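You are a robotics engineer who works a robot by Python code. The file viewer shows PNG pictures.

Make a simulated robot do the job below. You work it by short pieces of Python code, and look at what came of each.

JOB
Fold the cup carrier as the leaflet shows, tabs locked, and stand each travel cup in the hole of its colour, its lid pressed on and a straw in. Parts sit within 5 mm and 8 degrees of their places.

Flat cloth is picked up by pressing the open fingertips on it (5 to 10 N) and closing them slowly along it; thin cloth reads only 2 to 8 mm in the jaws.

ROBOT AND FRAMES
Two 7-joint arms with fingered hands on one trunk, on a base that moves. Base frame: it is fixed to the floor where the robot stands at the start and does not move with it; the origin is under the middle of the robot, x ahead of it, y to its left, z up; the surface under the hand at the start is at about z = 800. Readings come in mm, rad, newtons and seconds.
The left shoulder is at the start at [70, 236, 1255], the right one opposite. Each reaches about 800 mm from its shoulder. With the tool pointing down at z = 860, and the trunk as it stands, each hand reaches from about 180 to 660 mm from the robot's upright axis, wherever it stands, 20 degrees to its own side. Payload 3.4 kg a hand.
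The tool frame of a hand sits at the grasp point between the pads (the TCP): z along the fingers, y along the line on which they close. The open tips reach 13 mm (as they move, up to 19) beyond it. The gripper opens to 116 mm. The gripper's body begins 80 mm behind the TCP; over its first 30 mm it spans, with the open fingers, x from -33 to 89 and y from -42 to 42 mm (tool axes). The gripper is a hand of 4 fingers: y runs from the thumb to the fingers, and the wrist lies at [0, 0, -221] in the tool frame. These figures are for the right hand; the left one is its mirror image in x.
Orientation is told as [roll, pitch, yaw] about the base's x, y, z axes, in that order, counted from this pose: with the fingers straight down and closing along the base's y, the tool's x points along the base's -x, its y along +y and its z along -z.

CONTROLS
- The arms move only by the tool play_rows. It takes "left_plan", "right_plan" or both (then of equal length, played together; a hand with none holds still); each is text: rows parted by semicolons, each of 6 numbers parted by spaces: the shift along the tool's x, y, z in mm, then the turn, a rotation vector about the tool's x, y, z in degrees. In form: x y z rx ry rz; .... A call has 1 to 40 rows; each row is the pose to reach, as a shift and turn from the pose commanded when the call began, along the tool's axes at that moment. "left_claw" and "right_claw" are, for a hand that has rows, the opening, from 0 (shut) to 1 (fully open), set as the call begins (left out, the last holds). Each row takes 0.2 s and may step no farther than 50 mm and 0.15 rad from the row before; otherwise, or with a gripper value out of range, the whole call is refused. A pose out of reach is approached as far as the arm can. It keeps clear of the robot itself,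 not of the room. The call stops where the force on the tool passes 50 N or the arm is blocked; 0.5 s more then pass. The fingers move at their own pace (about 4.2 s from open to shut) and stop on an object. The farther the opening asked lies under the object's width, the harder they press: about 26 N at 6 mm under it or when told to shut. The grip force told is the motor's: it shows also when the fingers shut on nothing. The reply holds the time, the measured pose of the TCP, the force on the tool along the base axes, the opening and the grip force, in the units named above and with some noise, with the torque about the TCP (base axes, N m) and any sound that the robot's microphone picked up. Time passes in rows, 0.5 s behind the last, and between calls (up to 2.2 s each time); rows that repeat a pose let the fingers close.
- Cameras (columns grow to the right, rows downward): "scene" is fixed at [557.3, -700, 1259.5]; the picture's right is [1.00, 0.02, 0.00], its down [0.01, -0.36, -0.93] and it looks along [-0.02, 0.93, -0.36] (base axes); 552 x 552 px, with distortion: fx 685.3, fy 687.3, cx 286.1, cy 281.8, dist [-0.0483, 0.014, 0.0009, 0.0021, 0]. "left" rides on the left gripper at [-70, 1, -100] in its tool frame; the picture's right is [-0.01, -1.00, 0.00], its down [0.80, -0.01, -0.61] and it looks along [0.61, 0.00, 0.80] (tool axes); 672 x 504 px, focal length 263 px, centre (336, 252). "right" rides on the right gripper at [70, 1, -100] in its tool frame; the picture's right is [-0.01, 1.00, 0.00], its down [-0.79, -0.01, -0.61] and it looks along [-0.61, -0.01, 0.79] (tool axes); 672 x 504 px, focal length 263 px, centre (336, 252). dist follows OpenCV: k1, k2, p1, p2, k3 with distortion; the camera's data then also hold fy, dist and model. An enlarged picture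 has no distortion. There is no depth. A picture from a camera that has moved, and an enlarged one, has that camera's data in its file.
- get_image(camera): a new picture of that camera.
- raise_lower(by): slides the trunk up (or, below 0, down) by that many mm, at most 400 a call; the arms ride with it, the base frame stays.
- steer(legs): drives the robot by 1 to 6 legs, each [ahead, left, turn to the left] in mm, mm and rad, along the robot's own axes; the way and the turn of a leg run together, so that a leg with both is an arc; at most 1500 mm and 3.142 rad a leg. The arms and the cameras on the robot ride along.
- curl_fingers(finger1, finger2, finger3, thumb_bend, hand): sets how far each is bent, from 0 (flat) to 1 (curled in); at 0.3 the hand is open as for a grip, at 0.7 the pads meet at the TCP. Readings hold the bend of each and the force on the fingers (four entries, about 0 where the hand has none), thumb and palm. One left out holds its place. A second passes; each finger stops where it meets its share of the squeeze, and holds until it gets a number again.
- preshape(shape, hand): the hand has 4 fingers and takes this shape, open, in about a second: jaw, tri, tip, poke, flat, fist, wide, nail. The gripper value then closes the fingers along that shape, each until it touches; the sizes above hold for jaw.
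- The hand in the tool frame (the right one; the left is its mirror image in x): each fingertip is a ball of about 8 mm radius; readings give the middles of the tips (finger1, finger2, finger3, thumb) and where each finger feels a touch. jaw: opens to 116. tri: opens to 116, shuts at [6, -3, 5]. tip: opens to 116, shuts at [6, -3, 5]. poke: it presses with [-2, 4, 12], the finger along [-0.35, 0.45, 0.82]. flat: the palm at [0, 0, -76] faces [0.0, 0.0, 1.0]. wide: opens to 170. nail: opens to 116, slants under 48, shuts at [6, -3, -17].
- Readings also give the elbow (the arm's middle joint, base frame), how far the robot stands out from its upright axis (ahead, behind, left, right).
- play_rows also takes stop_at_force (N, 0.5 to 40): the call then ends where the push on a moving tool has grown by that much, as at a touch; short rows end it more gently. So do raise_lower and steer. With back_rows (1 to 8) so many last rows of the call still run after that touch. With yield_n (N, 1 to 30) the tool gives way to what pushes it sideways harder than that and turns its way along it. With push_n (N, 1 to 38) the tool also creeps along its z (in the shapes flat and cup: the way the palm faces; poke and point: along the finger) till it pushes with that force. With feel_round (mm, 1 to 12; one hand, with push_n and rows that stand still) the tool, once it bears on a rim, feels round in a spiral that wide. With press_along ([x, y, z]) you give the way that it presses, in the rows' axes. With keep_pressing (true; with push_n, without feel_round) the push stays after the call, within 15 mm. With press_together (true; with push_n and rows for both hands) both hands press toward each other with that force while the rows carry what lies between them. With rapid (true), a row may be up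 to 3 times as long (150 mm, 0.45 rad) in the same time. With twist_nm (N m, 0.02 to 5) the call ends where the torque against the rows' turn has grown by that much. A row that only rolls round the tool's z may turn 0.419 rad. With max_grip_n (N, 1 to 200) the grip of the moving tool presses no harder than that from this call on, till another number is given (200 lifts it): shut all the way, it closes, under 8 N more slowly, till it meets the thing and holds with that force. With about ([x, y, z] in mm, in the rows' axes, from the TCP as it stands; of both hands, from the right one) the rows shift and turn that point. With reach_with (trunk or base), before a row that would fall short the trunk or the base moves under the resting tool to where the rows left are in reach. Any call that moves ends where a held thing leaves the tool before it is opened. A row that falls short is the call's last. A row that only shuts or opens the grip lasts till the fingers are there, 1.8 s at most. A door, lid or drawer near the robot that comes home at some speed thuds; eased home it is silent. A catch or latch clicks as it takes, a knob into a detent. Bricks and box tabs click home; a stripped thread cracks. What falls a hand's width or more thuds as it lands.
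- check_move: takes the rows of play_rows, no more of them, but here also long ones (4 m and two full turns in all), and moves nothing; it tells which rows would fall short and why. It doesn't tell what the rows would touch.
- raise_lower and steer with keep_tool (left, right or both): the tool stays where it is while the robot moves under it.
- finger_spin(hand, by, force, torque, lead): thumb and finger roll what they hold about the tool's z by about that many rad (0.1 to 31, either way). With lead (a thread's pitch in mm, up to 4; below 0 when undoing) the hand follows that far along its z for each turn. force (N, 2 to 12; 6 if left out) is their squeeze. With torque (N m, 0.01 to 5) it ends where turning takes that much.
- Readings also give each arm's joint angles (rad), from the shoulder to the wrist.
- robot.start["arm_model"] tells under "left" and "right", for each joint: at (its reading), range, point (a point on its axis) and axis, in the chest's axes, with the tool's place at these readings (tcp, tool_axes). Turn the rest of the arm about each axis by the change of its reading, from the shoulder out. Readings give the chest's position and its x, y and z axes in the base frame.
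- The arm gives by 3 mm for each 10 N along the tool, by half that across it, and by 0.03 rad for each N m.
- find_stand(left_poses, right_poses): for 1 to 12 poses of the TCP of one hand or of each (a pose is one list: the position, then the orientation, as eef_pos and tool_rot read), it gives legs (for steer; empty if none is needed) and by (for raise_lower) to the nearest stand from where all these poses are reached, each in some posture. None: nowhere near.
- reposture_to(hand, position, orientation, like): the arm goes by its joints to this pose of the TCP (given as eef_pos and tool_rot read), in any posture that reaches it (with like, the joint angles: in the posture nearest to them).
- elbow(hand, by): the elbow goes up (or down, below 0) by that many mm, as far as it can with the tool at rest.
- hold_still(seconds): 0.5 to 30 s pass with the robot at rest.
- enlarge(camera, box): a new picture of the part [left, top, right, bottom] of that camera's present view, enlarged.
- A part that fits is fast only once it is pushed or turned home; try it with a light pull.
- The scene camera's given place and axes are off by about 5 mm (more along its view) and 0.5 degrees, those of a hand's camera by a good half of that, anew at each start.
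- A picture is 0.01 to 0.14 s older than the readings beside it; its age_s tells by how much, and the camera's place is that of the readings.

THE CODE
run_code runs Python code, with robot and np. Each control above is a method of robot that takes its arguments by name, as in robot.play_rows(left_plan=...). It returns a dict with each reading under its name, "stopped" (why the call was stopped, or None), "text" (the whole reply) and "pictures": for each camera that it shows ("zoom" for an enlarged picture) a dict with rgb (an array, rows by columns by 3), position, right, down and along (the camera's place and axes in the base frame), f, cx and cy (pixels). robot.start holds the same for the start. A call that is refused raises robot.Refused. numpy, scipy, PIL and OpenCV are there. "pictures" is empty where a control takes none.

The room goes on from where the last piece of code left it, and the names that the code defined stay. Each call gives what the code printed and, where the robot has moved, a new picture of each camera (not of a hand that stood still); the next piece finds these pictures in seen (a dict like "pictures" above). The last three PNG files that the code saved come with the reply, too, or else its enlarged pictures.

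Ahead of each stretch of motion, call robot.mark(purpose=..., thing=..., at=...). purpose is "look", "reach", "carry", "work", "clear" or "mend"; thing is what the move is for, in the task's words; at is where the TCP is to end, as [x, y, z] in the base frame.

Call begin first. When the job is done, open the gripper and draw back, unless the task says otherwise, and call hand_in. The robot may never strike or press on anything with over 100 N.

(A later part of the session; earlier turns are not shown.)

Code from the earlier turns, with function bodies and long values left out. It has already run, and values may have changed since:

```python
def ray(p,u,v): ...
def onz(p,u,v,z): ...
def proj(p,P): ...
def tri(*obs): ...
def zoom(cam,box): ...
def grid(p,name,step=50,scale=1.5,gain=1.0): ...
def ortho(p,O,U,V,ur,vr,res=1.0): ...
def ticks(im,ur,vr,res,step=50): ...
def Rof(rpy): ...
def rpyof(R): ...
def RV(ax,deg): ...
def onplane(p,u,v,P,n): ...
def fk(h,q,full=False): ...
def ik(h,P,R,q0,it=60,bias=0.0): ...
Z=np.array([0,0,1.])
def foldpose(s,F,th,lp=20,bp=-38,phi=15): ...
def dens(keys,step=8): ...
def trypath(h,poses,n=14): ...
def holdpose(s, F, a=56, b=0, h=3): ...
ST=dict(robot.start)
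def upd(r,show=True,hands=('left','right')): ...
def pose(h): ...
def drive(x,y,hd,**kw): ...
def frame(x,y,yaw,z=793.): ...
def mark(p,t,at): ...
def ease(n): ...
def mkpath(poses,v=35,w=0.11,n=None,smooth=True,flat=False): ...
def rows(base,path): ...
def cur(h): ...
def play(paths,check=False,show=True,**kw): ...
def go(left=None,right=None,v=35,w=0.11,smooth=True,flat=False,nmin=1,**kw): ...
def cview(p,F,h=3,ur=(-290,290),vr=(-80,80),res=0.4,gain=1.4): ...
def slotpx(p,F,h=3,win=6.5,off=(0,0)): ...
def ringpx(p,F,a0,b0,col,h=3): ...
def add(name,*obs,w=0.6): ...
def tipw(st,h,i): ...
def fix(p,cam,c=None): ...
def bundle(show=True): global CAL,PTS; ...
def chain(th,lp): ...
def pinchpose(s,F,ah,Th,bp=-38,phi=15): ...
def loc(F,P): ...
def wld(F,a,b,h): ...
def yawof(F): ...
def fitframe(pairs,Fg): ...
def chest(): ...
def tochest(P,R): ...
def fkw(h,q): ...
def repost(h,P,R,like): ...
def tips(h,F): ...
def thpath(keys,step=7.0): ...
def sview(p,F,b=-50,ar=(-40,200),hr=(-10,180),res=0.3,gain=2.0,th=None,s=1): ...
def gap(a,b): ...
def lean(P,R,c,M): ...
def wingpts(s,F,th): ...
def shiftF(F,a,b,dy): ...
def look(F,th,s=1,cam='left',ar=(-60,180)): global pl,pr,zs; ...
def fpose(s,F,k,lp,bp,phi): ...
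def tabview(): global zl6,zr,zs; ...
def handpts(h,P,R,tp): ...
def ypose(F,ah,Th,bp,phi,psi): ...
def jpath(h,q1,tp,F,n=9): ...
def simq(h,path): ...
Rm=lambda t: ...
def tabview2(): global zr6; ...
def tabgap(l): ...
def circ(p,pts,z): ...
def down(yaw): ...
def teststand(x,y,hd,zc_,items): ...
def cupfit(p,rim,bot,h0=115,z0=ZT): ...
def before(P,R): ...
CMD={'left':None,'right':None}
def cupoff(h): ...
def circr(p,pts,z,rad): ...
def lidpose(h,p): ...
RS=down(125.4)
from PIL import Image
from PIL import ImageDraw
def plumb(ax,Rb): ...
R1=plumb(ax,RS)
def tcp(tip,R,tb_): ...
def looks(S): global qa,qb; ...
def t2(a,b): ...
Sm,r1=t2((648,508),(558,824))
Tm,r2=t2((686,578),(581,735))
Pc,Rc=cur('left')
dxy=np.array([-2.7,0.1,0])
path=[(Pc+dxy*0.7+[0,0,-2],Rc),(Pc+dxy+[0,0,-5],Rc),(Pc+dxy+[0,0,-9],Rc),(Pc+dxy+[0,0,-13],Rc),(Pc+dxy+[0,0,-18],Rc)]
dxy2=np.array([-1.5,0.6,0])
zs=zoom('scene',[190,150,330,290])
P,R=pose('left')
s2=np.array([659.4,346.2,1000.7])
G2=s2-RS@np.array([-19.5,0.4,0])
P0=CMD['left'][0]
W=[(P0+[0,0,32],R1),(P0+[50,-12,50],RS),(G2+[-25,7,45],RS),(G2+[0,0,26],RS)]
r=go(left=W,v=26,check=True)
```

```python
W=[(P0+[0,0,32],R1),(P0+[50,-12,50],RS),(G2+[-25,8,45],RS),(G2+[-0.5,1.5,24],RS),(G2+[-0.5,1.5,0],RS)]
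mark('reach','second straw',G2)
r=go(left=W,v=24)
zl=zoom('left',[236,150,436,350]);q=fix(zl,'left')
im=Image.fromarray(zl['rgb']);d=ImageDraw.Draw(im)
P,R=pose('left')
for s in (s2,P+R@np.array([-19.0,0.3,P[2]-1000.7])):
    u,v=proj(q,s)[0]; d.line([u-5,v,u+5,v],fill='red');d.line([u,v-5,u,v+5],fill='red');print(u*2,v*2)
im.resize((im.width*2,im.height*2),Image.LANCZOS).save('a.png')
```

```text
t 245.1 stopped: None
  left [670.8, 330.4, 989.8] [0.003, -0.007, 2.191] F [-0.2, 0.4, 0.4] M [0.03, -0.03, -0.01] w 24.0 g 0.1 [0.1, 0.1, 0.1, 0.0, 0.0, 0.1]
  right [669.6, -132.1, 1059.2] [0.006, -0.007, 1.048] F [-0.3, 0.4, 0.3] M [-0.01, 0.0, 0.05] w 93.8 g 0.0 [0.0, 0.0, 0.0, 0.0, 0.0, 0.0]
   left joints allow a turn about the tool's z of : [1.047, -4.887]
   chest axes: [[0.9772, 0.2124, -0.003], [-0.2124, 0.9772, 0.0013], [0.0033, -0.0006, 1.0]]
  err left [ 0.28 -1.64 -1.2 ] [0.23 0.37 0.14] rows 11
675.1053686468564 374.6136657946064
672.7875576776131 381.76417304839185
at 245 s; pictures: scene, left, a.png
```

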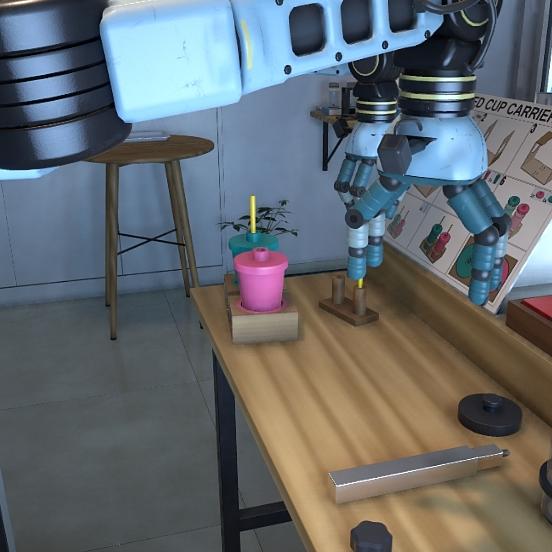

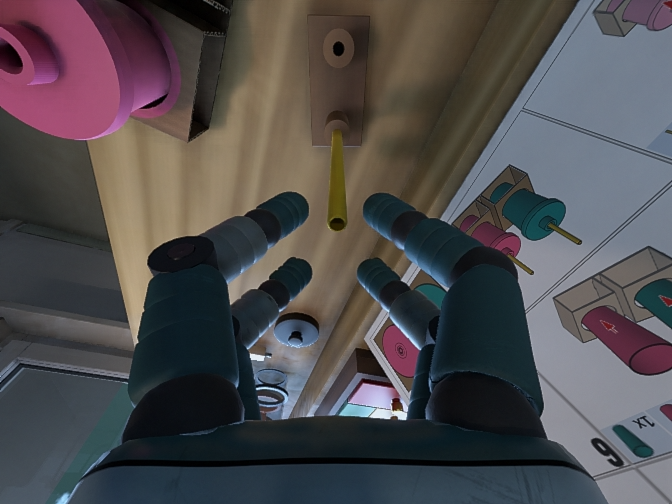

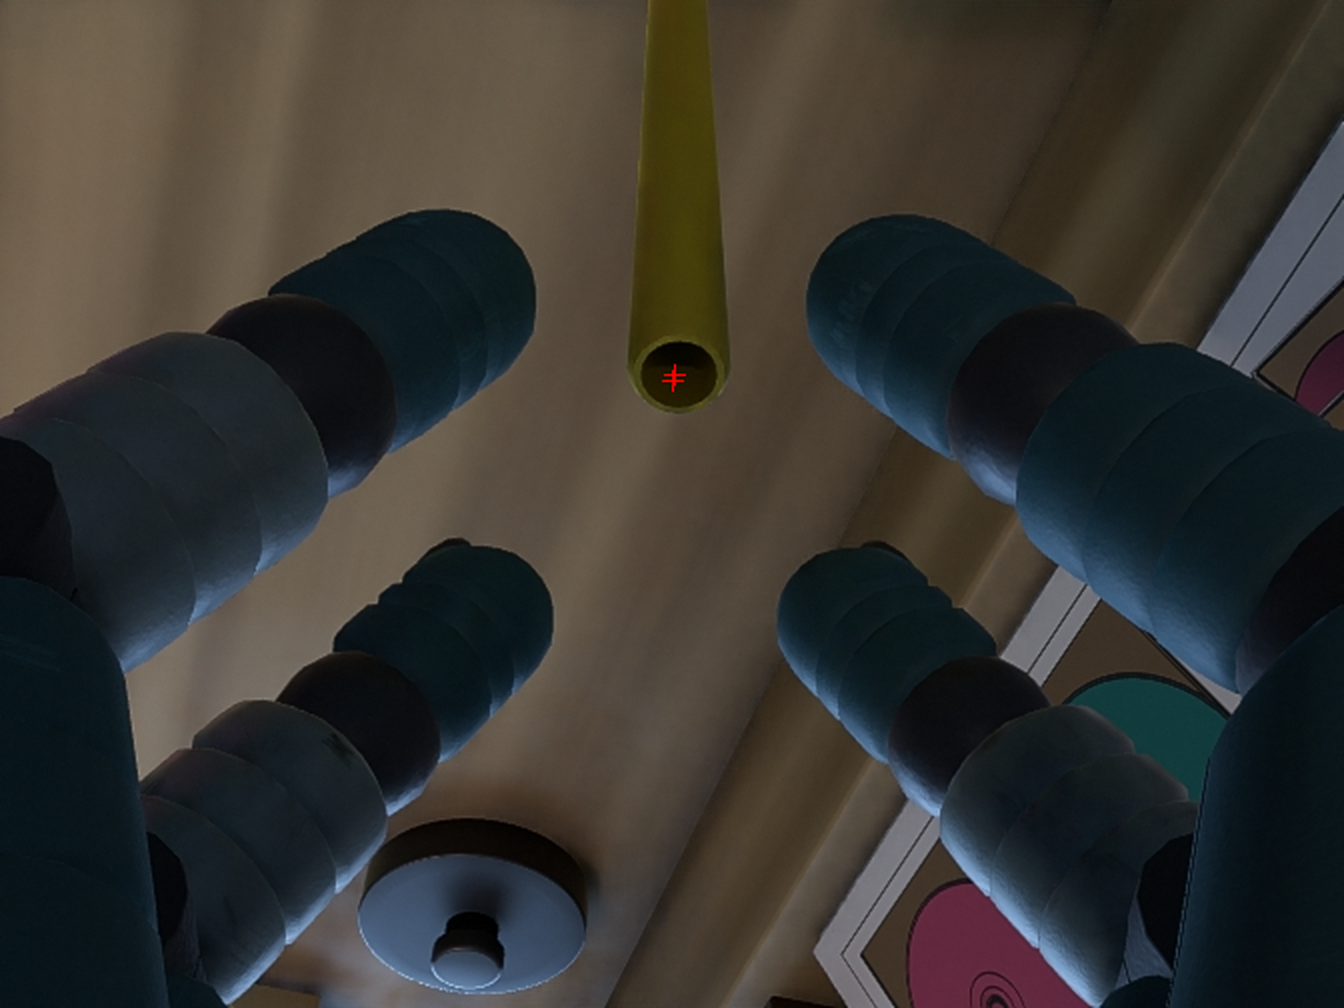

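```python
Pc,Rc=cur('left')
r=play({'left':[(Pc,Rc)]*2},left_claw=0,max_grip_n=8)
tc=r.get('left_touch');print(tc,ST['left_fingertips'])
assert tc and tc[0] is not None and tc[3] is not None and abs(tc[0][0]+19.5)<2.5 and min(ST['left_finger forces'][0],ST['left_finger forces'][4])>5
PINK=np.array([501.5,297.3,935.5])
tb=np.array([-19.5,-5.0,178.0])
E=tcp(PINK+[-0.5,1.2,10],R1,tb)
mark('carry','second straw',np.r_[E[:2],985])
p1=[(Pc+[0,0,z],RS) for z in (4,11,20,30,40,50,61)]
p2=mkpath([p1[-1],(Pc+[-3,-1,85],RS),(tcp([632,338,935],R1,tb),R1),(tcp([562,316,954],R1,tb),R1),(E,R1)],v=22)
r=play({'left':p1+p2},check=True)
if 'every row is in reach' in r['text']:
    r=play({'left':p1+p2})
    looks(PINK)
```

```text
t 246.9 stopped: None
  left [670.7, 330.5, 989.9] [0.002, -0.007, 2.191] F [0.2, 0.2, 1.0] M [-0.01, -0.03, -0.02] w 3.5 g 8.0 [6.9, 0.0, 0.1, 0.1, 6.9, 0.1]
  right [669.6, -131.9, 1059.3] [0.006, -0.007, 1.048] F [0.3, -0.2, -0.4] M [0.02, 0.01, -0.01] w 93.8 g 0.1 [0.1, 0.0, 0.0, 0.1, 0.0, 0.1]
   left_mean force : [0.18, 0.32, 0.15]
   left_touch : [[-19.8, 2.9, 4.0], None, None, [-20.0, -4.6, 3.4]]
   right_mean force : [-0.01, -0.13, 0.17]
   left joints allow a turn about the tool's z of : [1.047, -4.887]
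   chest axes: [[0.9772, 0.2124, -0.003], [-0.2124, 0.9772, 0.0012], [0.0032, -0.0006, 1.0]]
  err left [ 0.18 -1.54 -1.1 ] [0.26 0.33 0.14] rows 2
[[-19.8, 2.9, 4.0], None, None, [-20.0, -4.6, 3.4]] [[-19.3, 8.3, 3.8], [18.7, 6.6, 2.9], [18.9, -5.3, 4.1], [-19.5, -10.3, 4.0]]
every row is in reach
left fingertips at the last pose, as now bent (base frame): [[496.0, 293.0, 1119.0], [520.0, 263.0, 1120.0], [529.0, 270.0, 1118.0], [511.0, 304.0, 1118.0]]
t 250.8 stopped: None
  left [515.3, 281.4, 1123.2] [0.033, -0.006, 2.19] F [0.2, -0.2, 0.5] M [0.01, 0.0, 0.03] w 3.4 g 7.9 [6.8, 0.0, 0.0, 0.1, 6.8, 0.0]
  right [669.5, -132.0, 1059.3] [0.006, -0.007, 1.048] F [0.4, -0.2, 1.0] M [0.01, -0.01, -0.03] w 93.8 g 0.1 [0.0, 0.0, 0.0, 0.0, 0.1, 0.0]
   left_touch : [[-20.6, 3.0, 4.0], None, None, [-20.0, -4.0, 3.5]]
   left joints allow a turn about the tool's z of : [1.571, -4.363]
   chest axes: [[0.9772, 0.2125, -0.0025], [-0.2124, 0.9772, 0.0011], [0.0027, -0.0006, 1.0]]
  err left [ 1.92 -1.46 -0.32] [0.2  0.08 0.08] rows 17
a.png red 671 498
a.png blue 688 540
b.png red 554 826
b.png blue 563 741
at 251 s; pictures: scene, left, a.png, b.png
```

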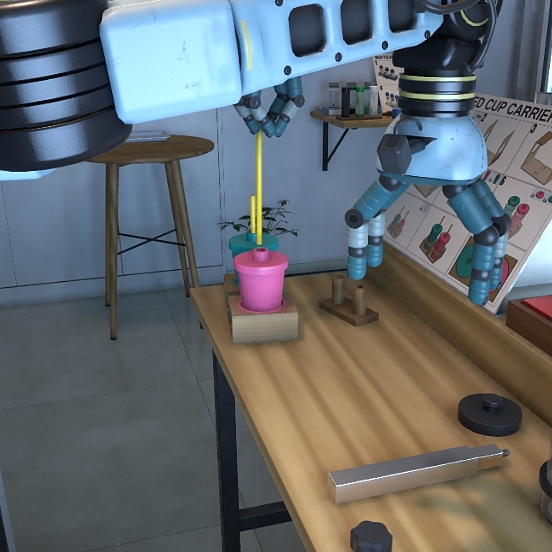

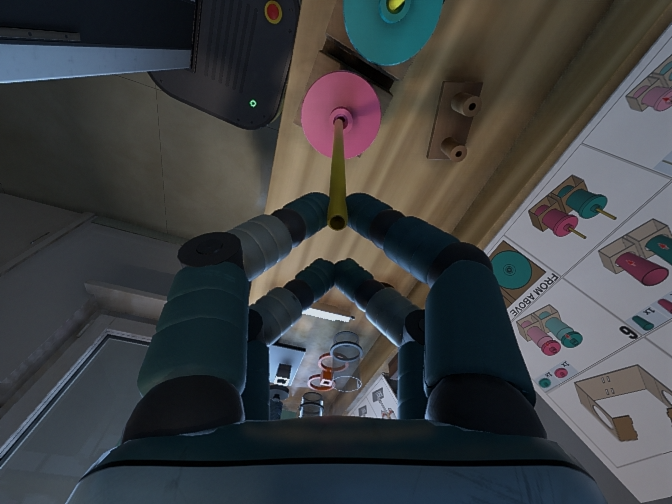

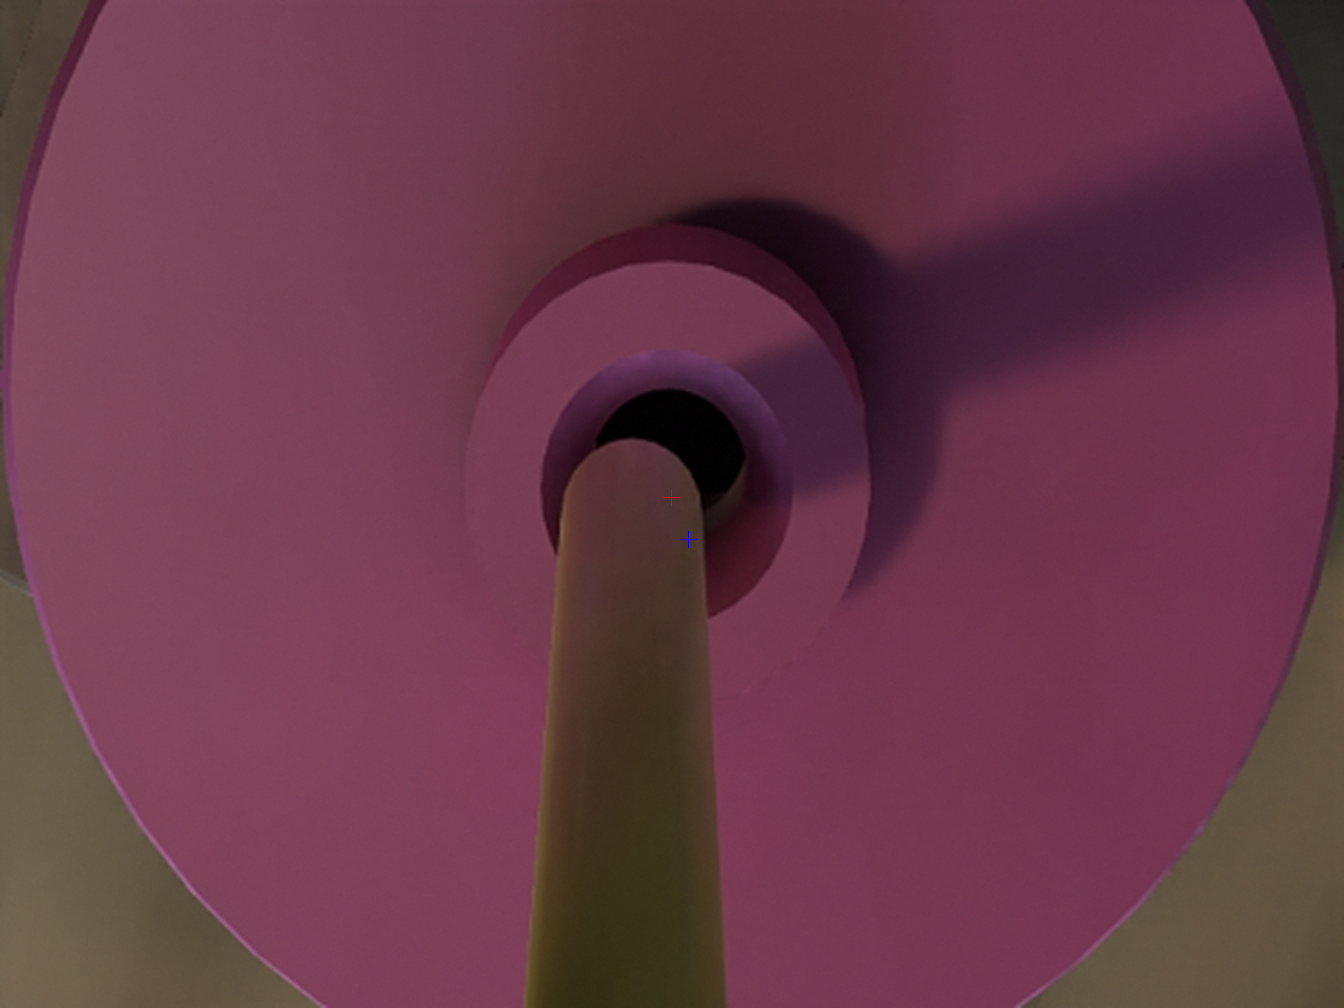

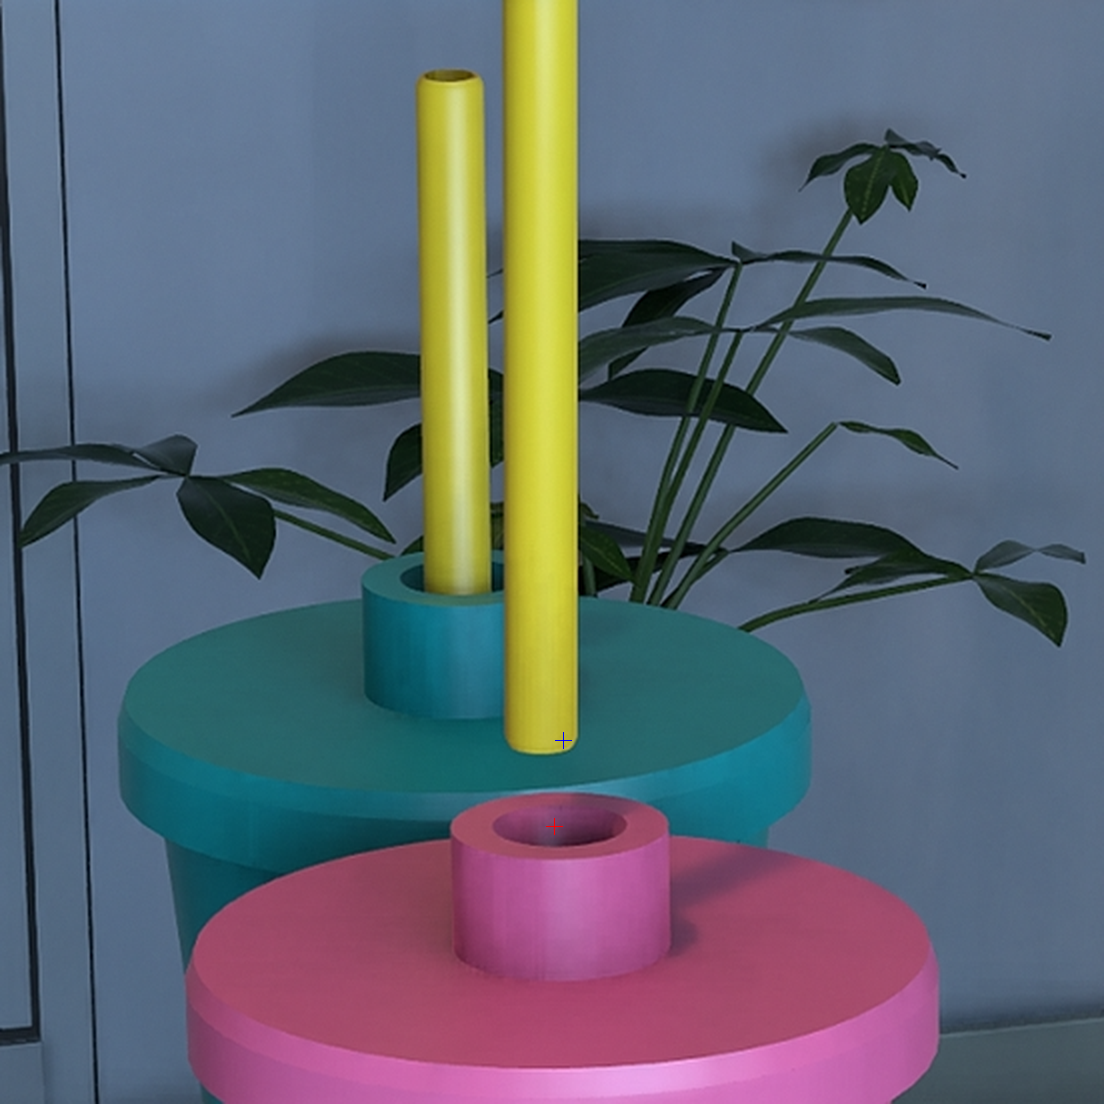

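```python
Sm,r1=t2((668,486),(560,826));Tm,r2=t2((632,511),(541,743));print(Sm,r1,Tm,r2,Sm-Tm)
P,R=pose('left');tb=R.T@(Tm-P);pin=P+R@np.array([-20.2,-0.5,4]);print(tb,pin)
Pc,Rc=cur('left')
dxy=np.r_[(Sm-Tm)[:2],0];dxy2=np.r_[(Sm-pin)[:2],0]
assert np.linalg.norm(dxy)<4 and np.linalg.norm(dxy2)<5
path=[(Pc+dxy*0.7+[0,0,-2],Rc),(Pc+dxy+[0,0,-5],Rc),(Pc+dxy+[0,0,-9],Rc),(Pc+dxy+[0,0,-13],Rc),(Pc+dxy+[0,0,-18],Rc)]
D=Tm[2]-811
for dz in np.linspace(-24,-D,16):
    f=(-dz-18)/165;path.append((Pc+dxy*(1-f)+dxy2*f+[0,0,dz],Rc))
e=path[-1][0]
for dz in np.arange(2,11,1.3): path.append((e-[0,0,dz],Rc))
r=play({'left':path},stop_at_force=3.5)
P,R=pose('left');print('tip z',P[2]-tb[2],r.get('heard'))
zs=zoom('scene',[190,150,330,290]);Image.fromarray(zs['rgb']).resize((1104,1104),Image.LANCZOS).save('b.png')
```

```text
[501.55 297.68 935.27] [0.6, 0.6] [499.71 296.94 945.11] [0.5, 0.5] [ 1.84  0.74 -9.84]
[-20.63  -2.21 178.24] [ 503.86  298.08 1119.31]
t 258.2 stopped: stopped in row 27 (left hand): the force on the tool changed by as much as was asked; the commanded pose now lies on the row's line, as far along as the tool got
  left [511.7, 282.0, 983.4] [0.035, -0.008, 2.19] F [0.2, 0.1, 2.3] M [0.05, 0.04, 0.0] w 4.1 g 8.1 [7.8, 0.1, 0.1, 0.1, 7.8, 0.0]
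  right [669.6, -131.9, 1059.2] [0.006, -0.007, 1.048] F [0.5, 0.1, 0.3] M [0.02, 0.0, 0.04] w 93.8 g 0.1 [0.0, 0.0, 0.1, 0.0, 0.0, 0.1]
   left_touch : [[-19.6, 3.0, 4.0], None, None, [-19.8, -4.6, 3.9]]
   left joints allow a turn about the tool's z of : [1.571, -4.363]
   stopped in row 27 (left hand) : the force on the tool changed by as much as was asked; the commanded pose now lies on the row's line, as far along as the tool got
   stopped in row 27 (left hand): the force on the tool changed by as much as was asked; the commanded pose now lies on the row's line, as far along as the tool got
  err left [-0.6  -0.8   3.79] [0.23 0.24 0.08] rows 28
tip z 805.157927724174 None
at 258 s; pictures: scene, left, b.png
```

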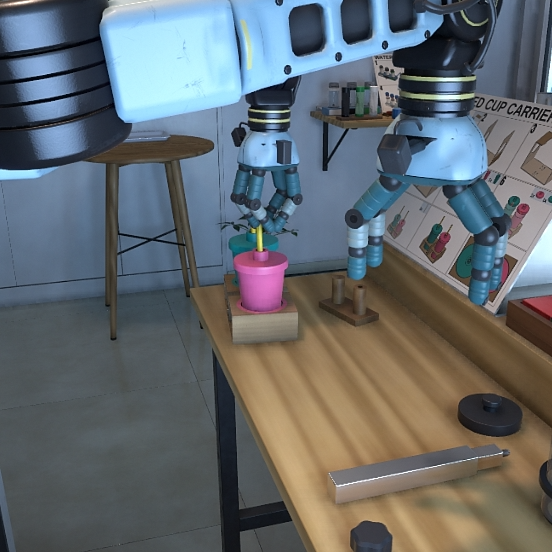

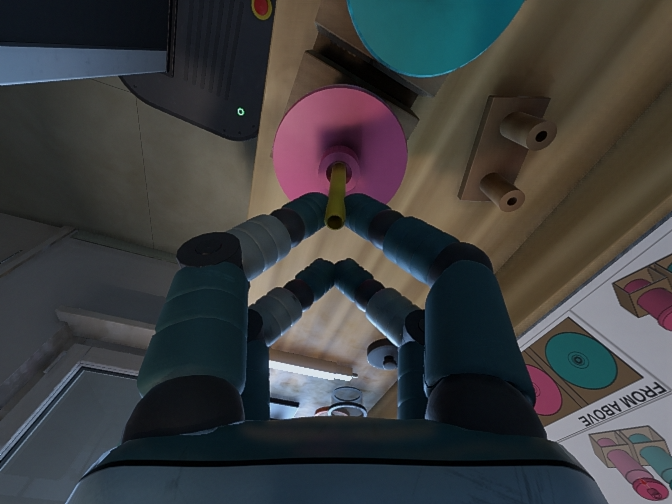

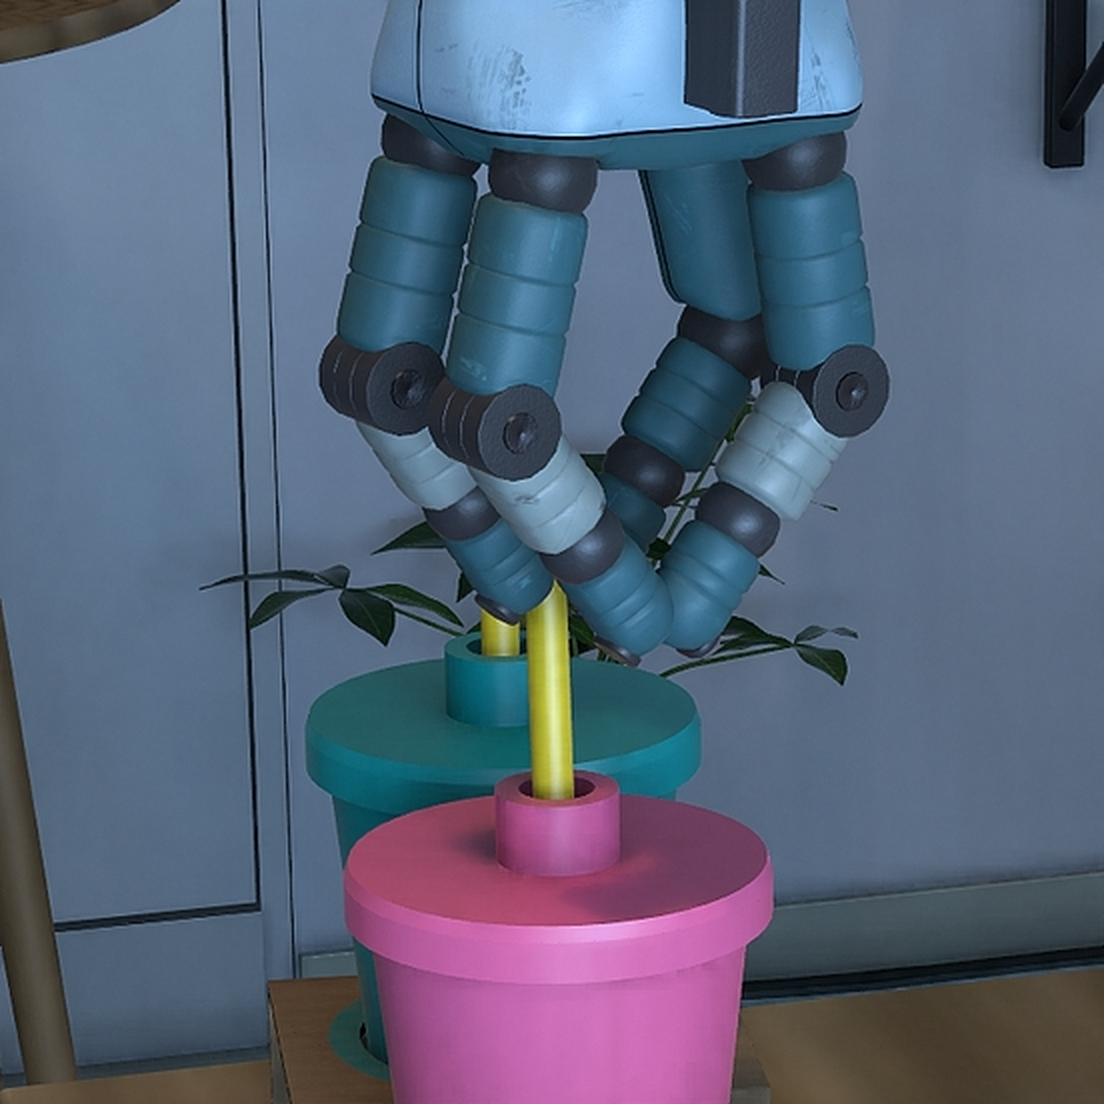

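```python
P,R=pose('left')
END=np.array([410,300,1085.])
mark('clear','second straw',END)
CMD['left']=(P+[0.6,0.8,-0.5],R1);P0=CMD['left'][0]
r=play({'left':[(P0,R1)]},left_claw=0.2)
W=[(P0+[0,0,38],R1),(P0+[-30,4,75],down(133)),(END,down(150))]
r=go(left=W,v=26,check=True)
```

```text
t 259.5 stopped: None
  left [511.9, 282.2, 983.0] [0.035, -0.006, 2.19] F [-0.3, 0.1, -0.1] M [0.02, 0.01, -0.01] w 22.9 g 0.1 [0.0, 0.0, 0.0, 0.0, 0.1, 0.0]
  right [669.6, -131.9, 1059.3] [0.006, -0.007, 1.048] F [0.7, -0.5, -0.4] M [0.01, 0.03, 0.0] w 93.8 g 0.1 [0.0, 0.1, 0.1, 0.0, 0.0, 0.0]
   left_mean force : [0.23, -0.13, 0.82]
   right_mean force : [-0.08, -0.06, -0.13]
   left joints allow a turn about the tool's z of : [1.571, -4.363]
   chest axes: [[0.9772, 0.2124, -0.0026], [-0.2124, 0.9772, 0.0011], [0.0028, -0.0005, 1.0]]
  err left [-0.4 -0.6  0.1] [0.13 0.17 0.08] rows 1
every row is in reach
left fingertips at the last pose, as now bent (base frame): [[385.0, 293.0, 1082.0], [417.0, 274.0, 1082.0], [436.0, 306.0, 1081.0], [404.0, 326.0, 1081.0]]
at 260 s; pictures: scene, left
```

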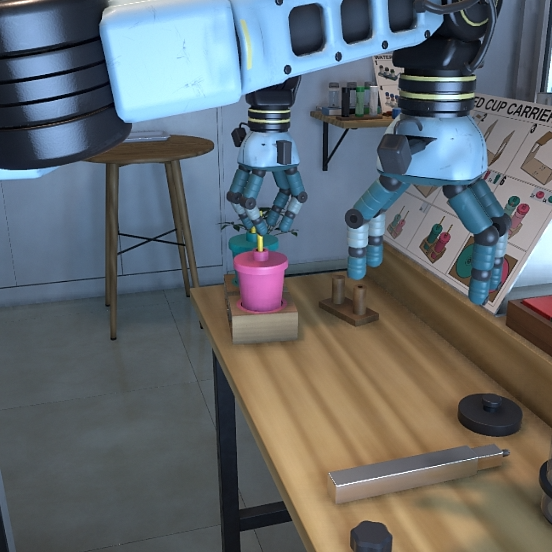

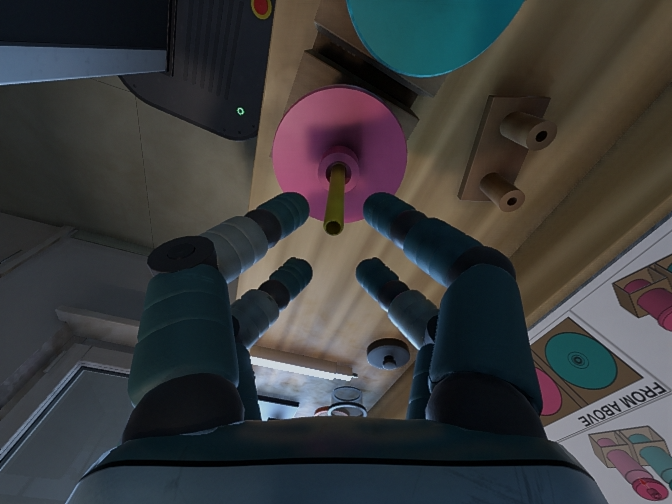

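```python
r=go(left=W,v=22,left_claw=0.8)
pl=fix(robot.get_image(camera='left')['pictures']['left'],'left')
u,v=proj(pl,[480,343,860])[0];print(u,v)
za=zoom('left',[u-120,v-90,u+120,v+90]);qa=fix(za,'left');Image.fromarray(za['rgb']).resize((1344,1008),Image.LANCZOS).save('a.png')
zs=zoom('scene',[175,180,350,355]);qb=fix(zs,'scene');Image.fromarray(zs['rgb']).resize((1104,1104),Image.LANCZOS).save('b.png')
u,v=proj(pl,[460,339,825])[0]
zc=zoom('left',[u-56,v-42,u+56,v+42]);qc=fix(zc,'left')
Image.fromarray((255*(zc['rgb']/255.)**0.55).astype('uint8')).resize((1344,1008),Image.LANCZOS).save('c.png')
```

```text
t 261.6 stopped: None
  left [411.6, 298.9, 1088.4] [-0.002, -0.003, 2.614] F [0.0, 0.1, 0.5] M [-0.02, -0.05, -0.02] w 92.2 g 0.0 [0.0, 0.0, 0.0, 0.1, 0.0, 0.0]
  right [669.5, -131.8, 1059.3] [0.006, -0.007, 1.048] F [0.6, 1.2, 0.6] M [0.0, 0.0, 0.02] w 93.8 g 0.1 [0.1, 0.1, 0.0, 0.0, 0.1, 0.0]
   left joints allow a turn about the tool's z of : [2.269, -3.665]
   chest axes: [[0.9772, 0.2124, -0.0023], [-0.2124, 0.9772, 0.0009], [0.0024, -0.0004, 1.0]]
  err left [ 1.6 -1.1  3.4] [ 0.19  0.09 -0.23] rows 8
393.40584682233526 165.49644499847776
at 262 s; pictures: scene, left, a.png, b.png, c.png
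```

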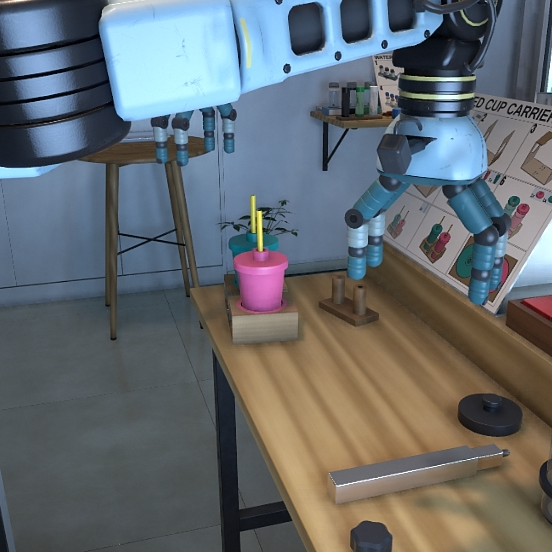

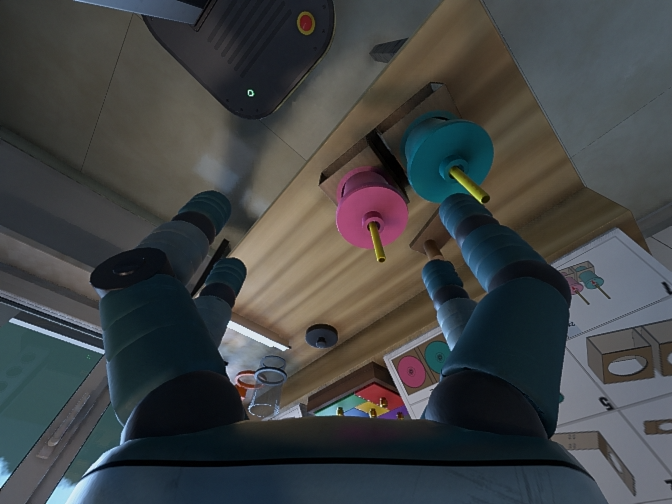

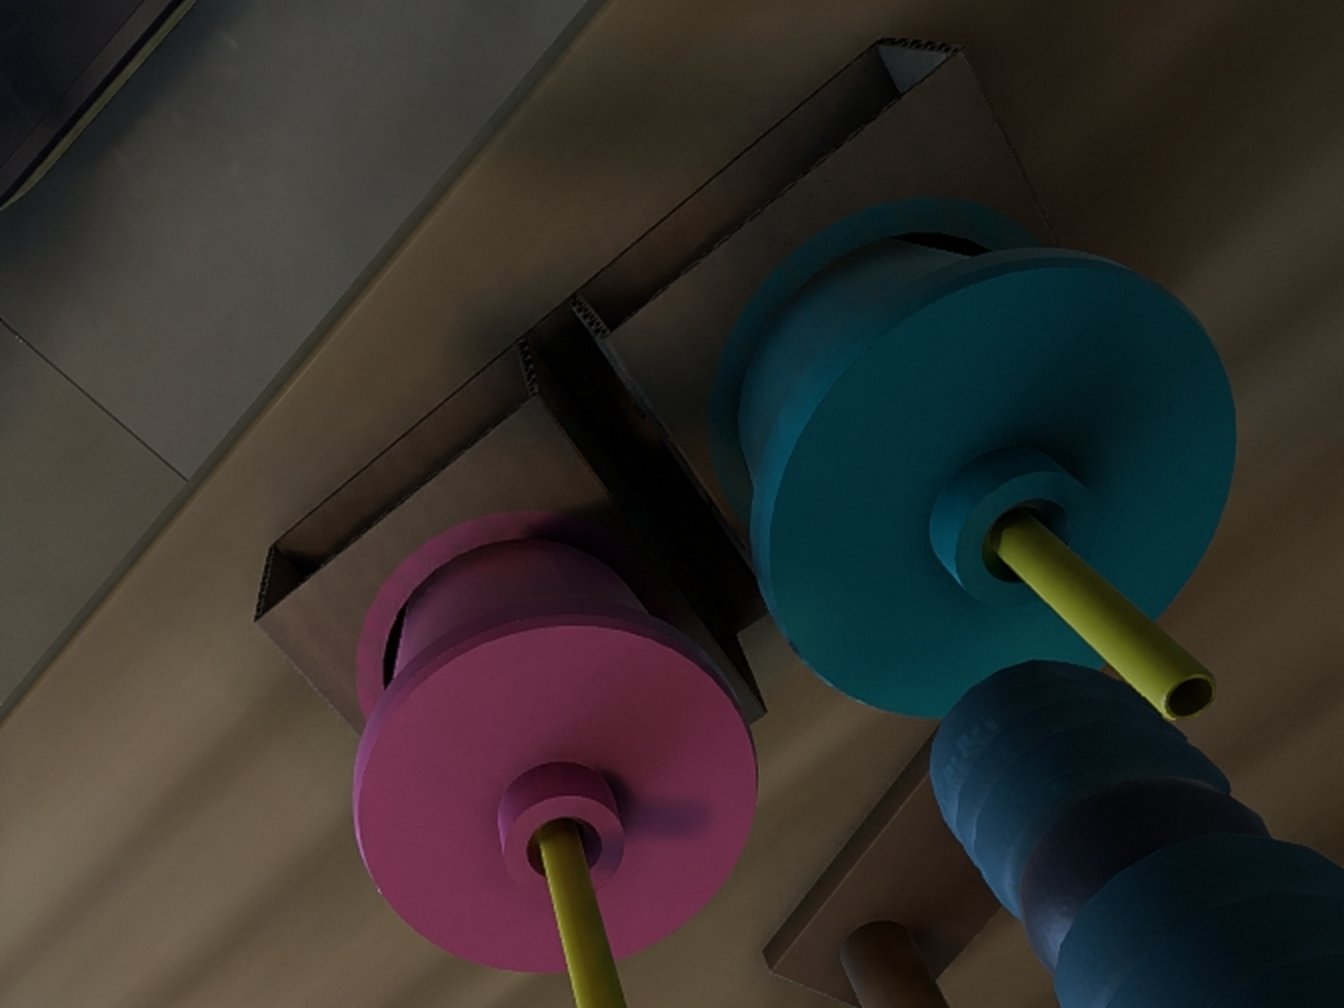

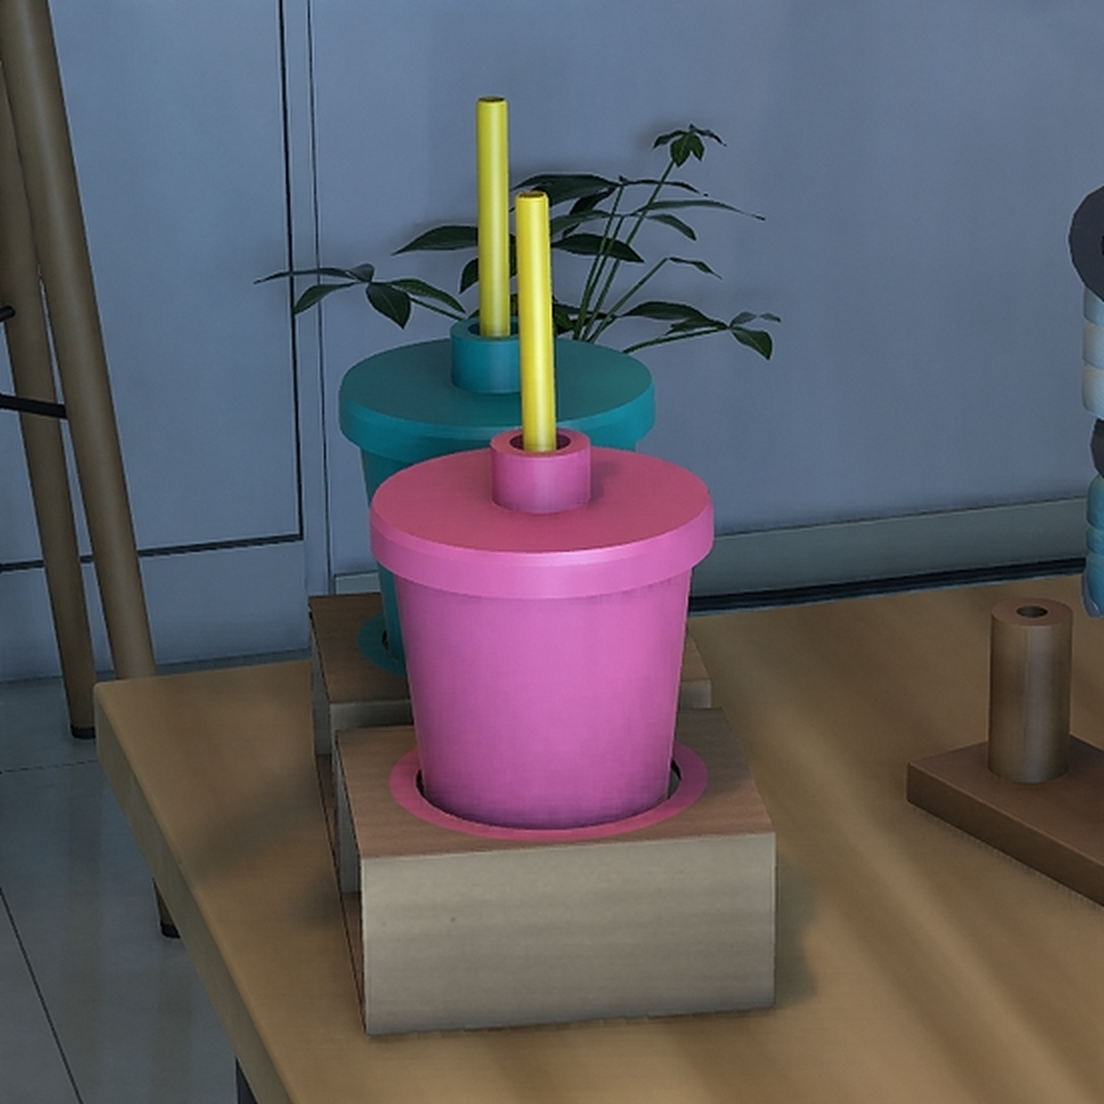

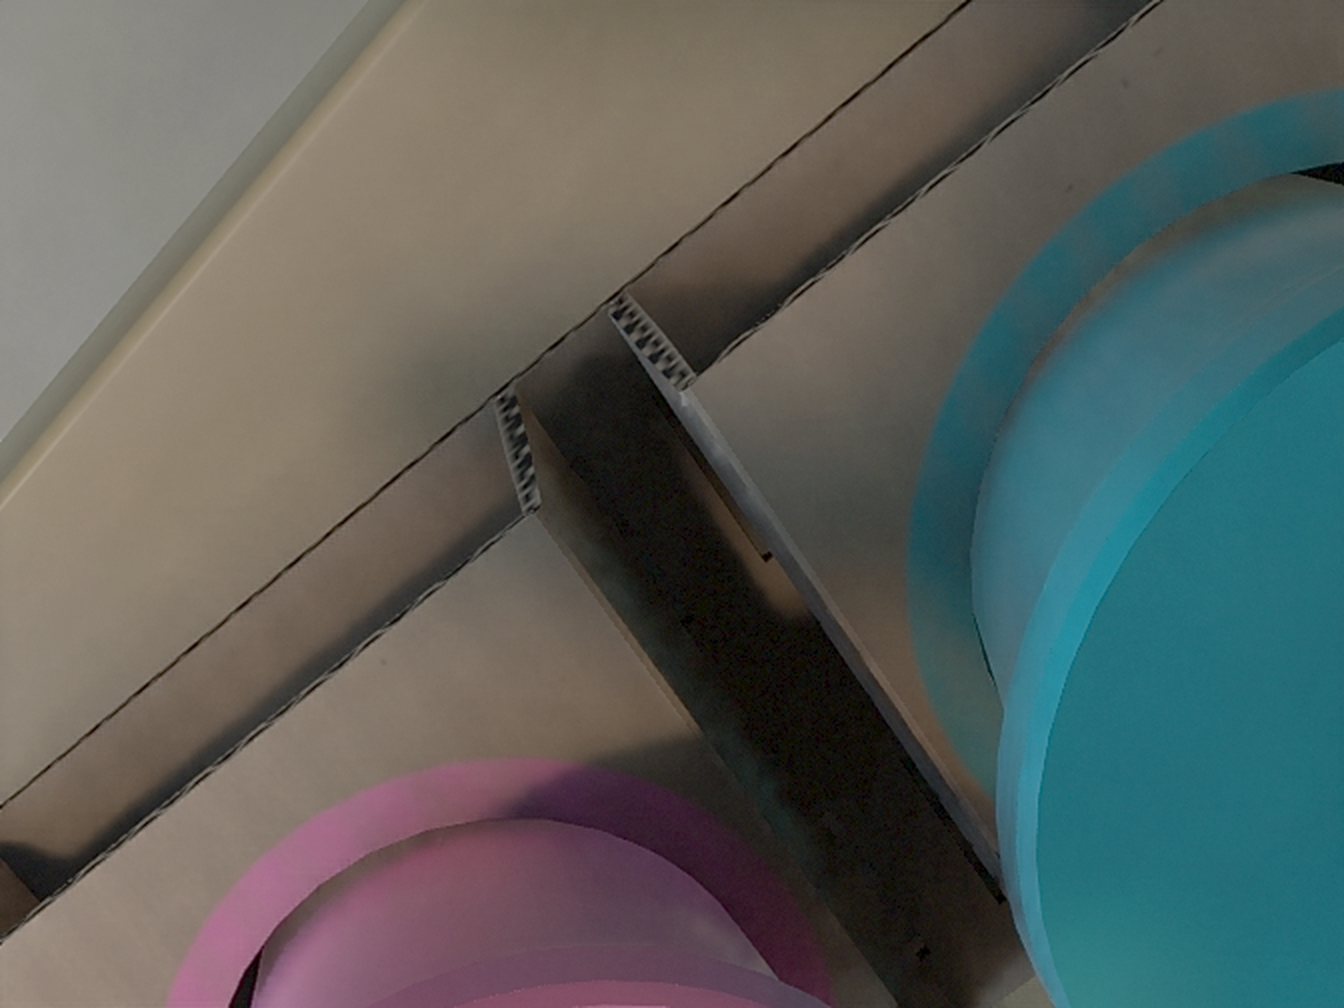

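```python
def A(u,v): return (u/2-.25,v/2-.25)
b1=onz(qa,*A(271,545),802);b2=onz(qa,*A(878,39),802);print('base corners',b1,b2,np.linalg.norm(b2-b1))
ey=(b2-b1)/np.linalg.norm(b2-b1);ex=np.cross(ey,Z);o=(b1+b2)/2
def onend(u,v):
    c,d=ray(qa,*A(u,v));X=c+d*((o-c)@ex)/(d@ex);return np.array([(X-o)@ey,X[2]])
for n,a,b in (('pink outer',(271,545),(254,621)),('pink inner',(524,339),(535,392)),('teal inner',(574,298),(604,336)),('teal outer',(878,39),(961,46))):
    a=onend(*a);b=onend(*b);print(n,a,b,'lean',np.degrees(np.arctan2(b[0]-a[0],b[1]-a[1])).round(1))
for n,a,b in (('pink outer top',(254,621),(361,859)),('pink inner top',(537,391),(336,731)),('teal inner top',(602,338),(329,704)),('teal outer top',(961,46),(309,597)),('pink outer foot',(271,545),(366,1032))):
    X,res=t2(a,b);print(n,X,res,(X-o)@ex,(X-o)@ey)
print('teal straw top',t2((1190,694),(492,99)))
for n,a,b in (('teal spout',(1024,541),(497,329)),('pink spout',(564,849),(540,442))):
    X,res=t2(a,b);print(n,X,res,(X-o)@ex,(X-o)@ey)
print('pink straw top',tri((pl,380.5,260),(qb,*A(532,195))))
print('width',(onz(qb,*A(774,1003),801)-onz(qb,*A(366,1033),801))@ex)
zl=zoom('left',[380,220,672,440]);Image.fromarray(zl['rgb']).rotate(180).resize((1344,1008),Image.LANCZOS).save('a.png')
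zs=zoom('scene',[380,190,500,310]);Image.fromarray(zs['rgb']).resize((1104,1104),Image.LANCZOS).save('b.png')
```

```text
base corners [459.58 247.54 802.  ] [429.24 422.6  802.  ] 177.67114237355904
pink outer [-88.84 802.  ] [-91.71 848.26] lean -3.6
pink inner [ -6.94 805.69] [ -8.9 847.8] lean -2.7
teal inner [  7.62 806.13] [  9.24 847.84] lean 2.2
teal outer [ 88.84 802.  ] [ 92.04 847.87] lean 4.0
pink outer top [460.33 244.81 848.51] [0.3, 0.3] 0.2687728112929633 -91.64615366807804
pink inner top [446.25 326.84 847.95] [0.3, 0.3] 0.4024810278157405 -8.416670029304726
teal inner top [442.93 343.66 848.71] [0.2, 0.2] 0.007231889560678399 8.714722823754688
teal outer top [429.   425.86 847.75] [0.3, 0.3] 0.32088554028335897 92.09467416382837
pink outer foot [459.86 247.49 801.68] [0.2, 0.2] 0.27023223739703617 -88.92478320142841
teal straw top (array([485.33, 392.21, 996.76]), [0.2, 0.2])
teal spout [485.32 391.48 935.44] [0.2, 0.2] 49.94019430564892 48.60071144509699
pink spout [501.94 296.16 935.88] [0.1, 0.1] 50.034617323482536 -48.16214385724552
pink straw top (array([500.86, 296.01, 997.  ]), [0.5, 0.5])
width 100.29696134443735
at 262 s; pictures: a.png, b.png
```

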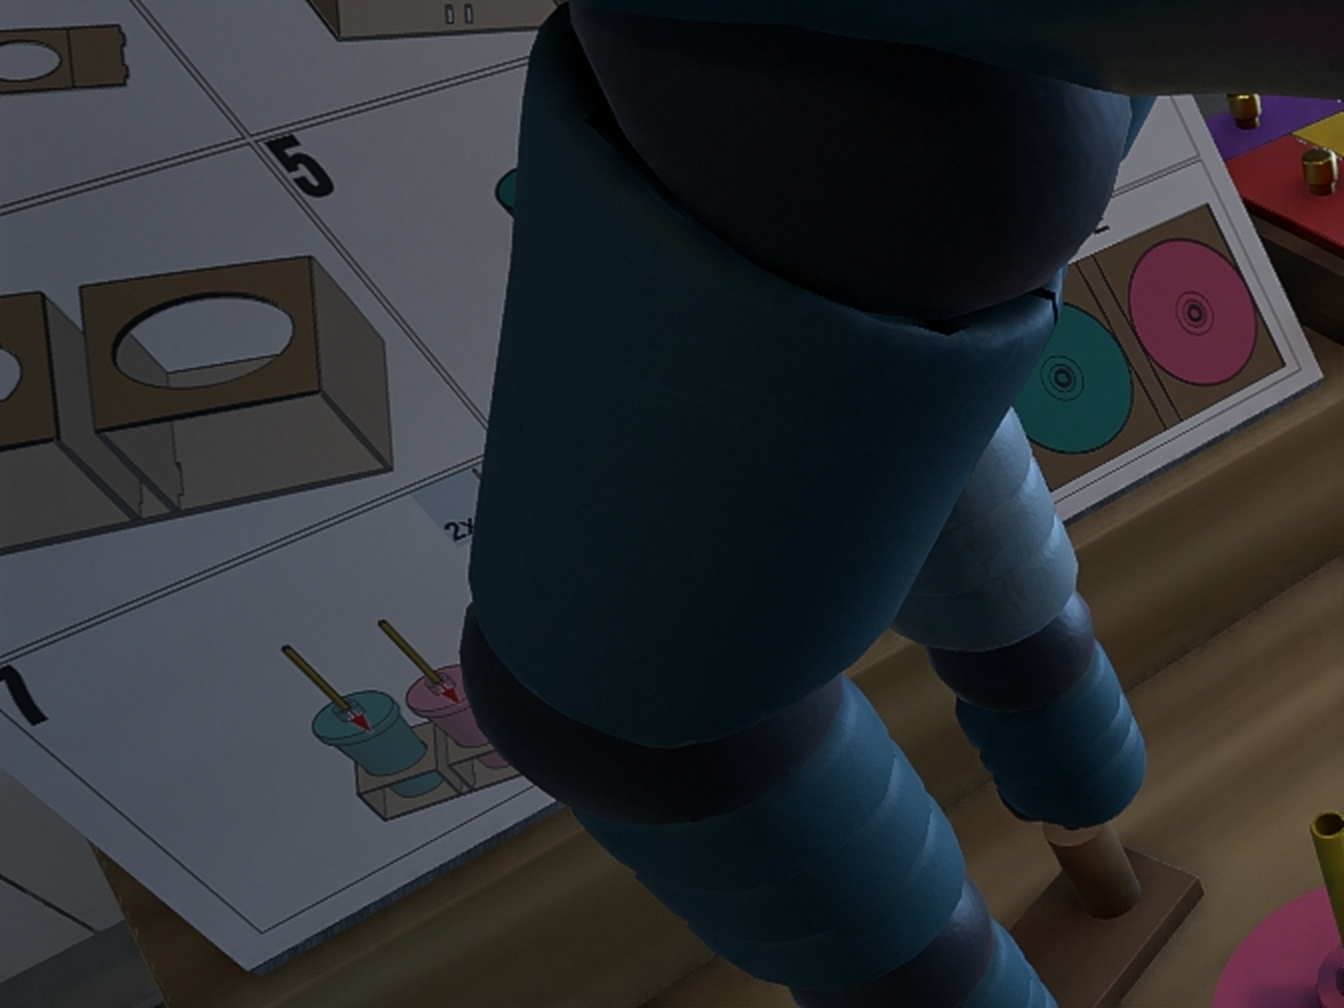

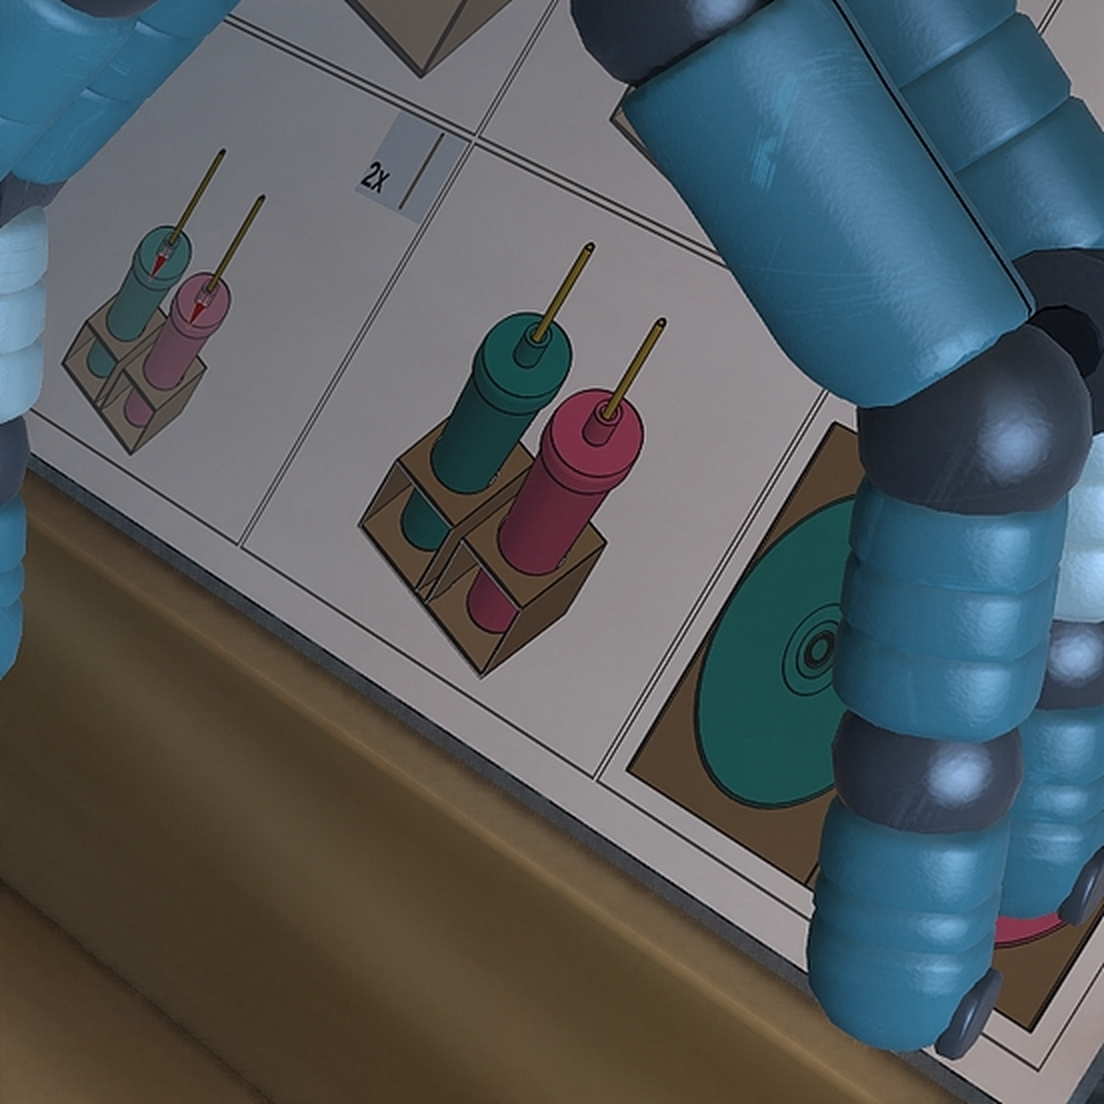

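Request:
hand_in()

```text
Handed in.
```

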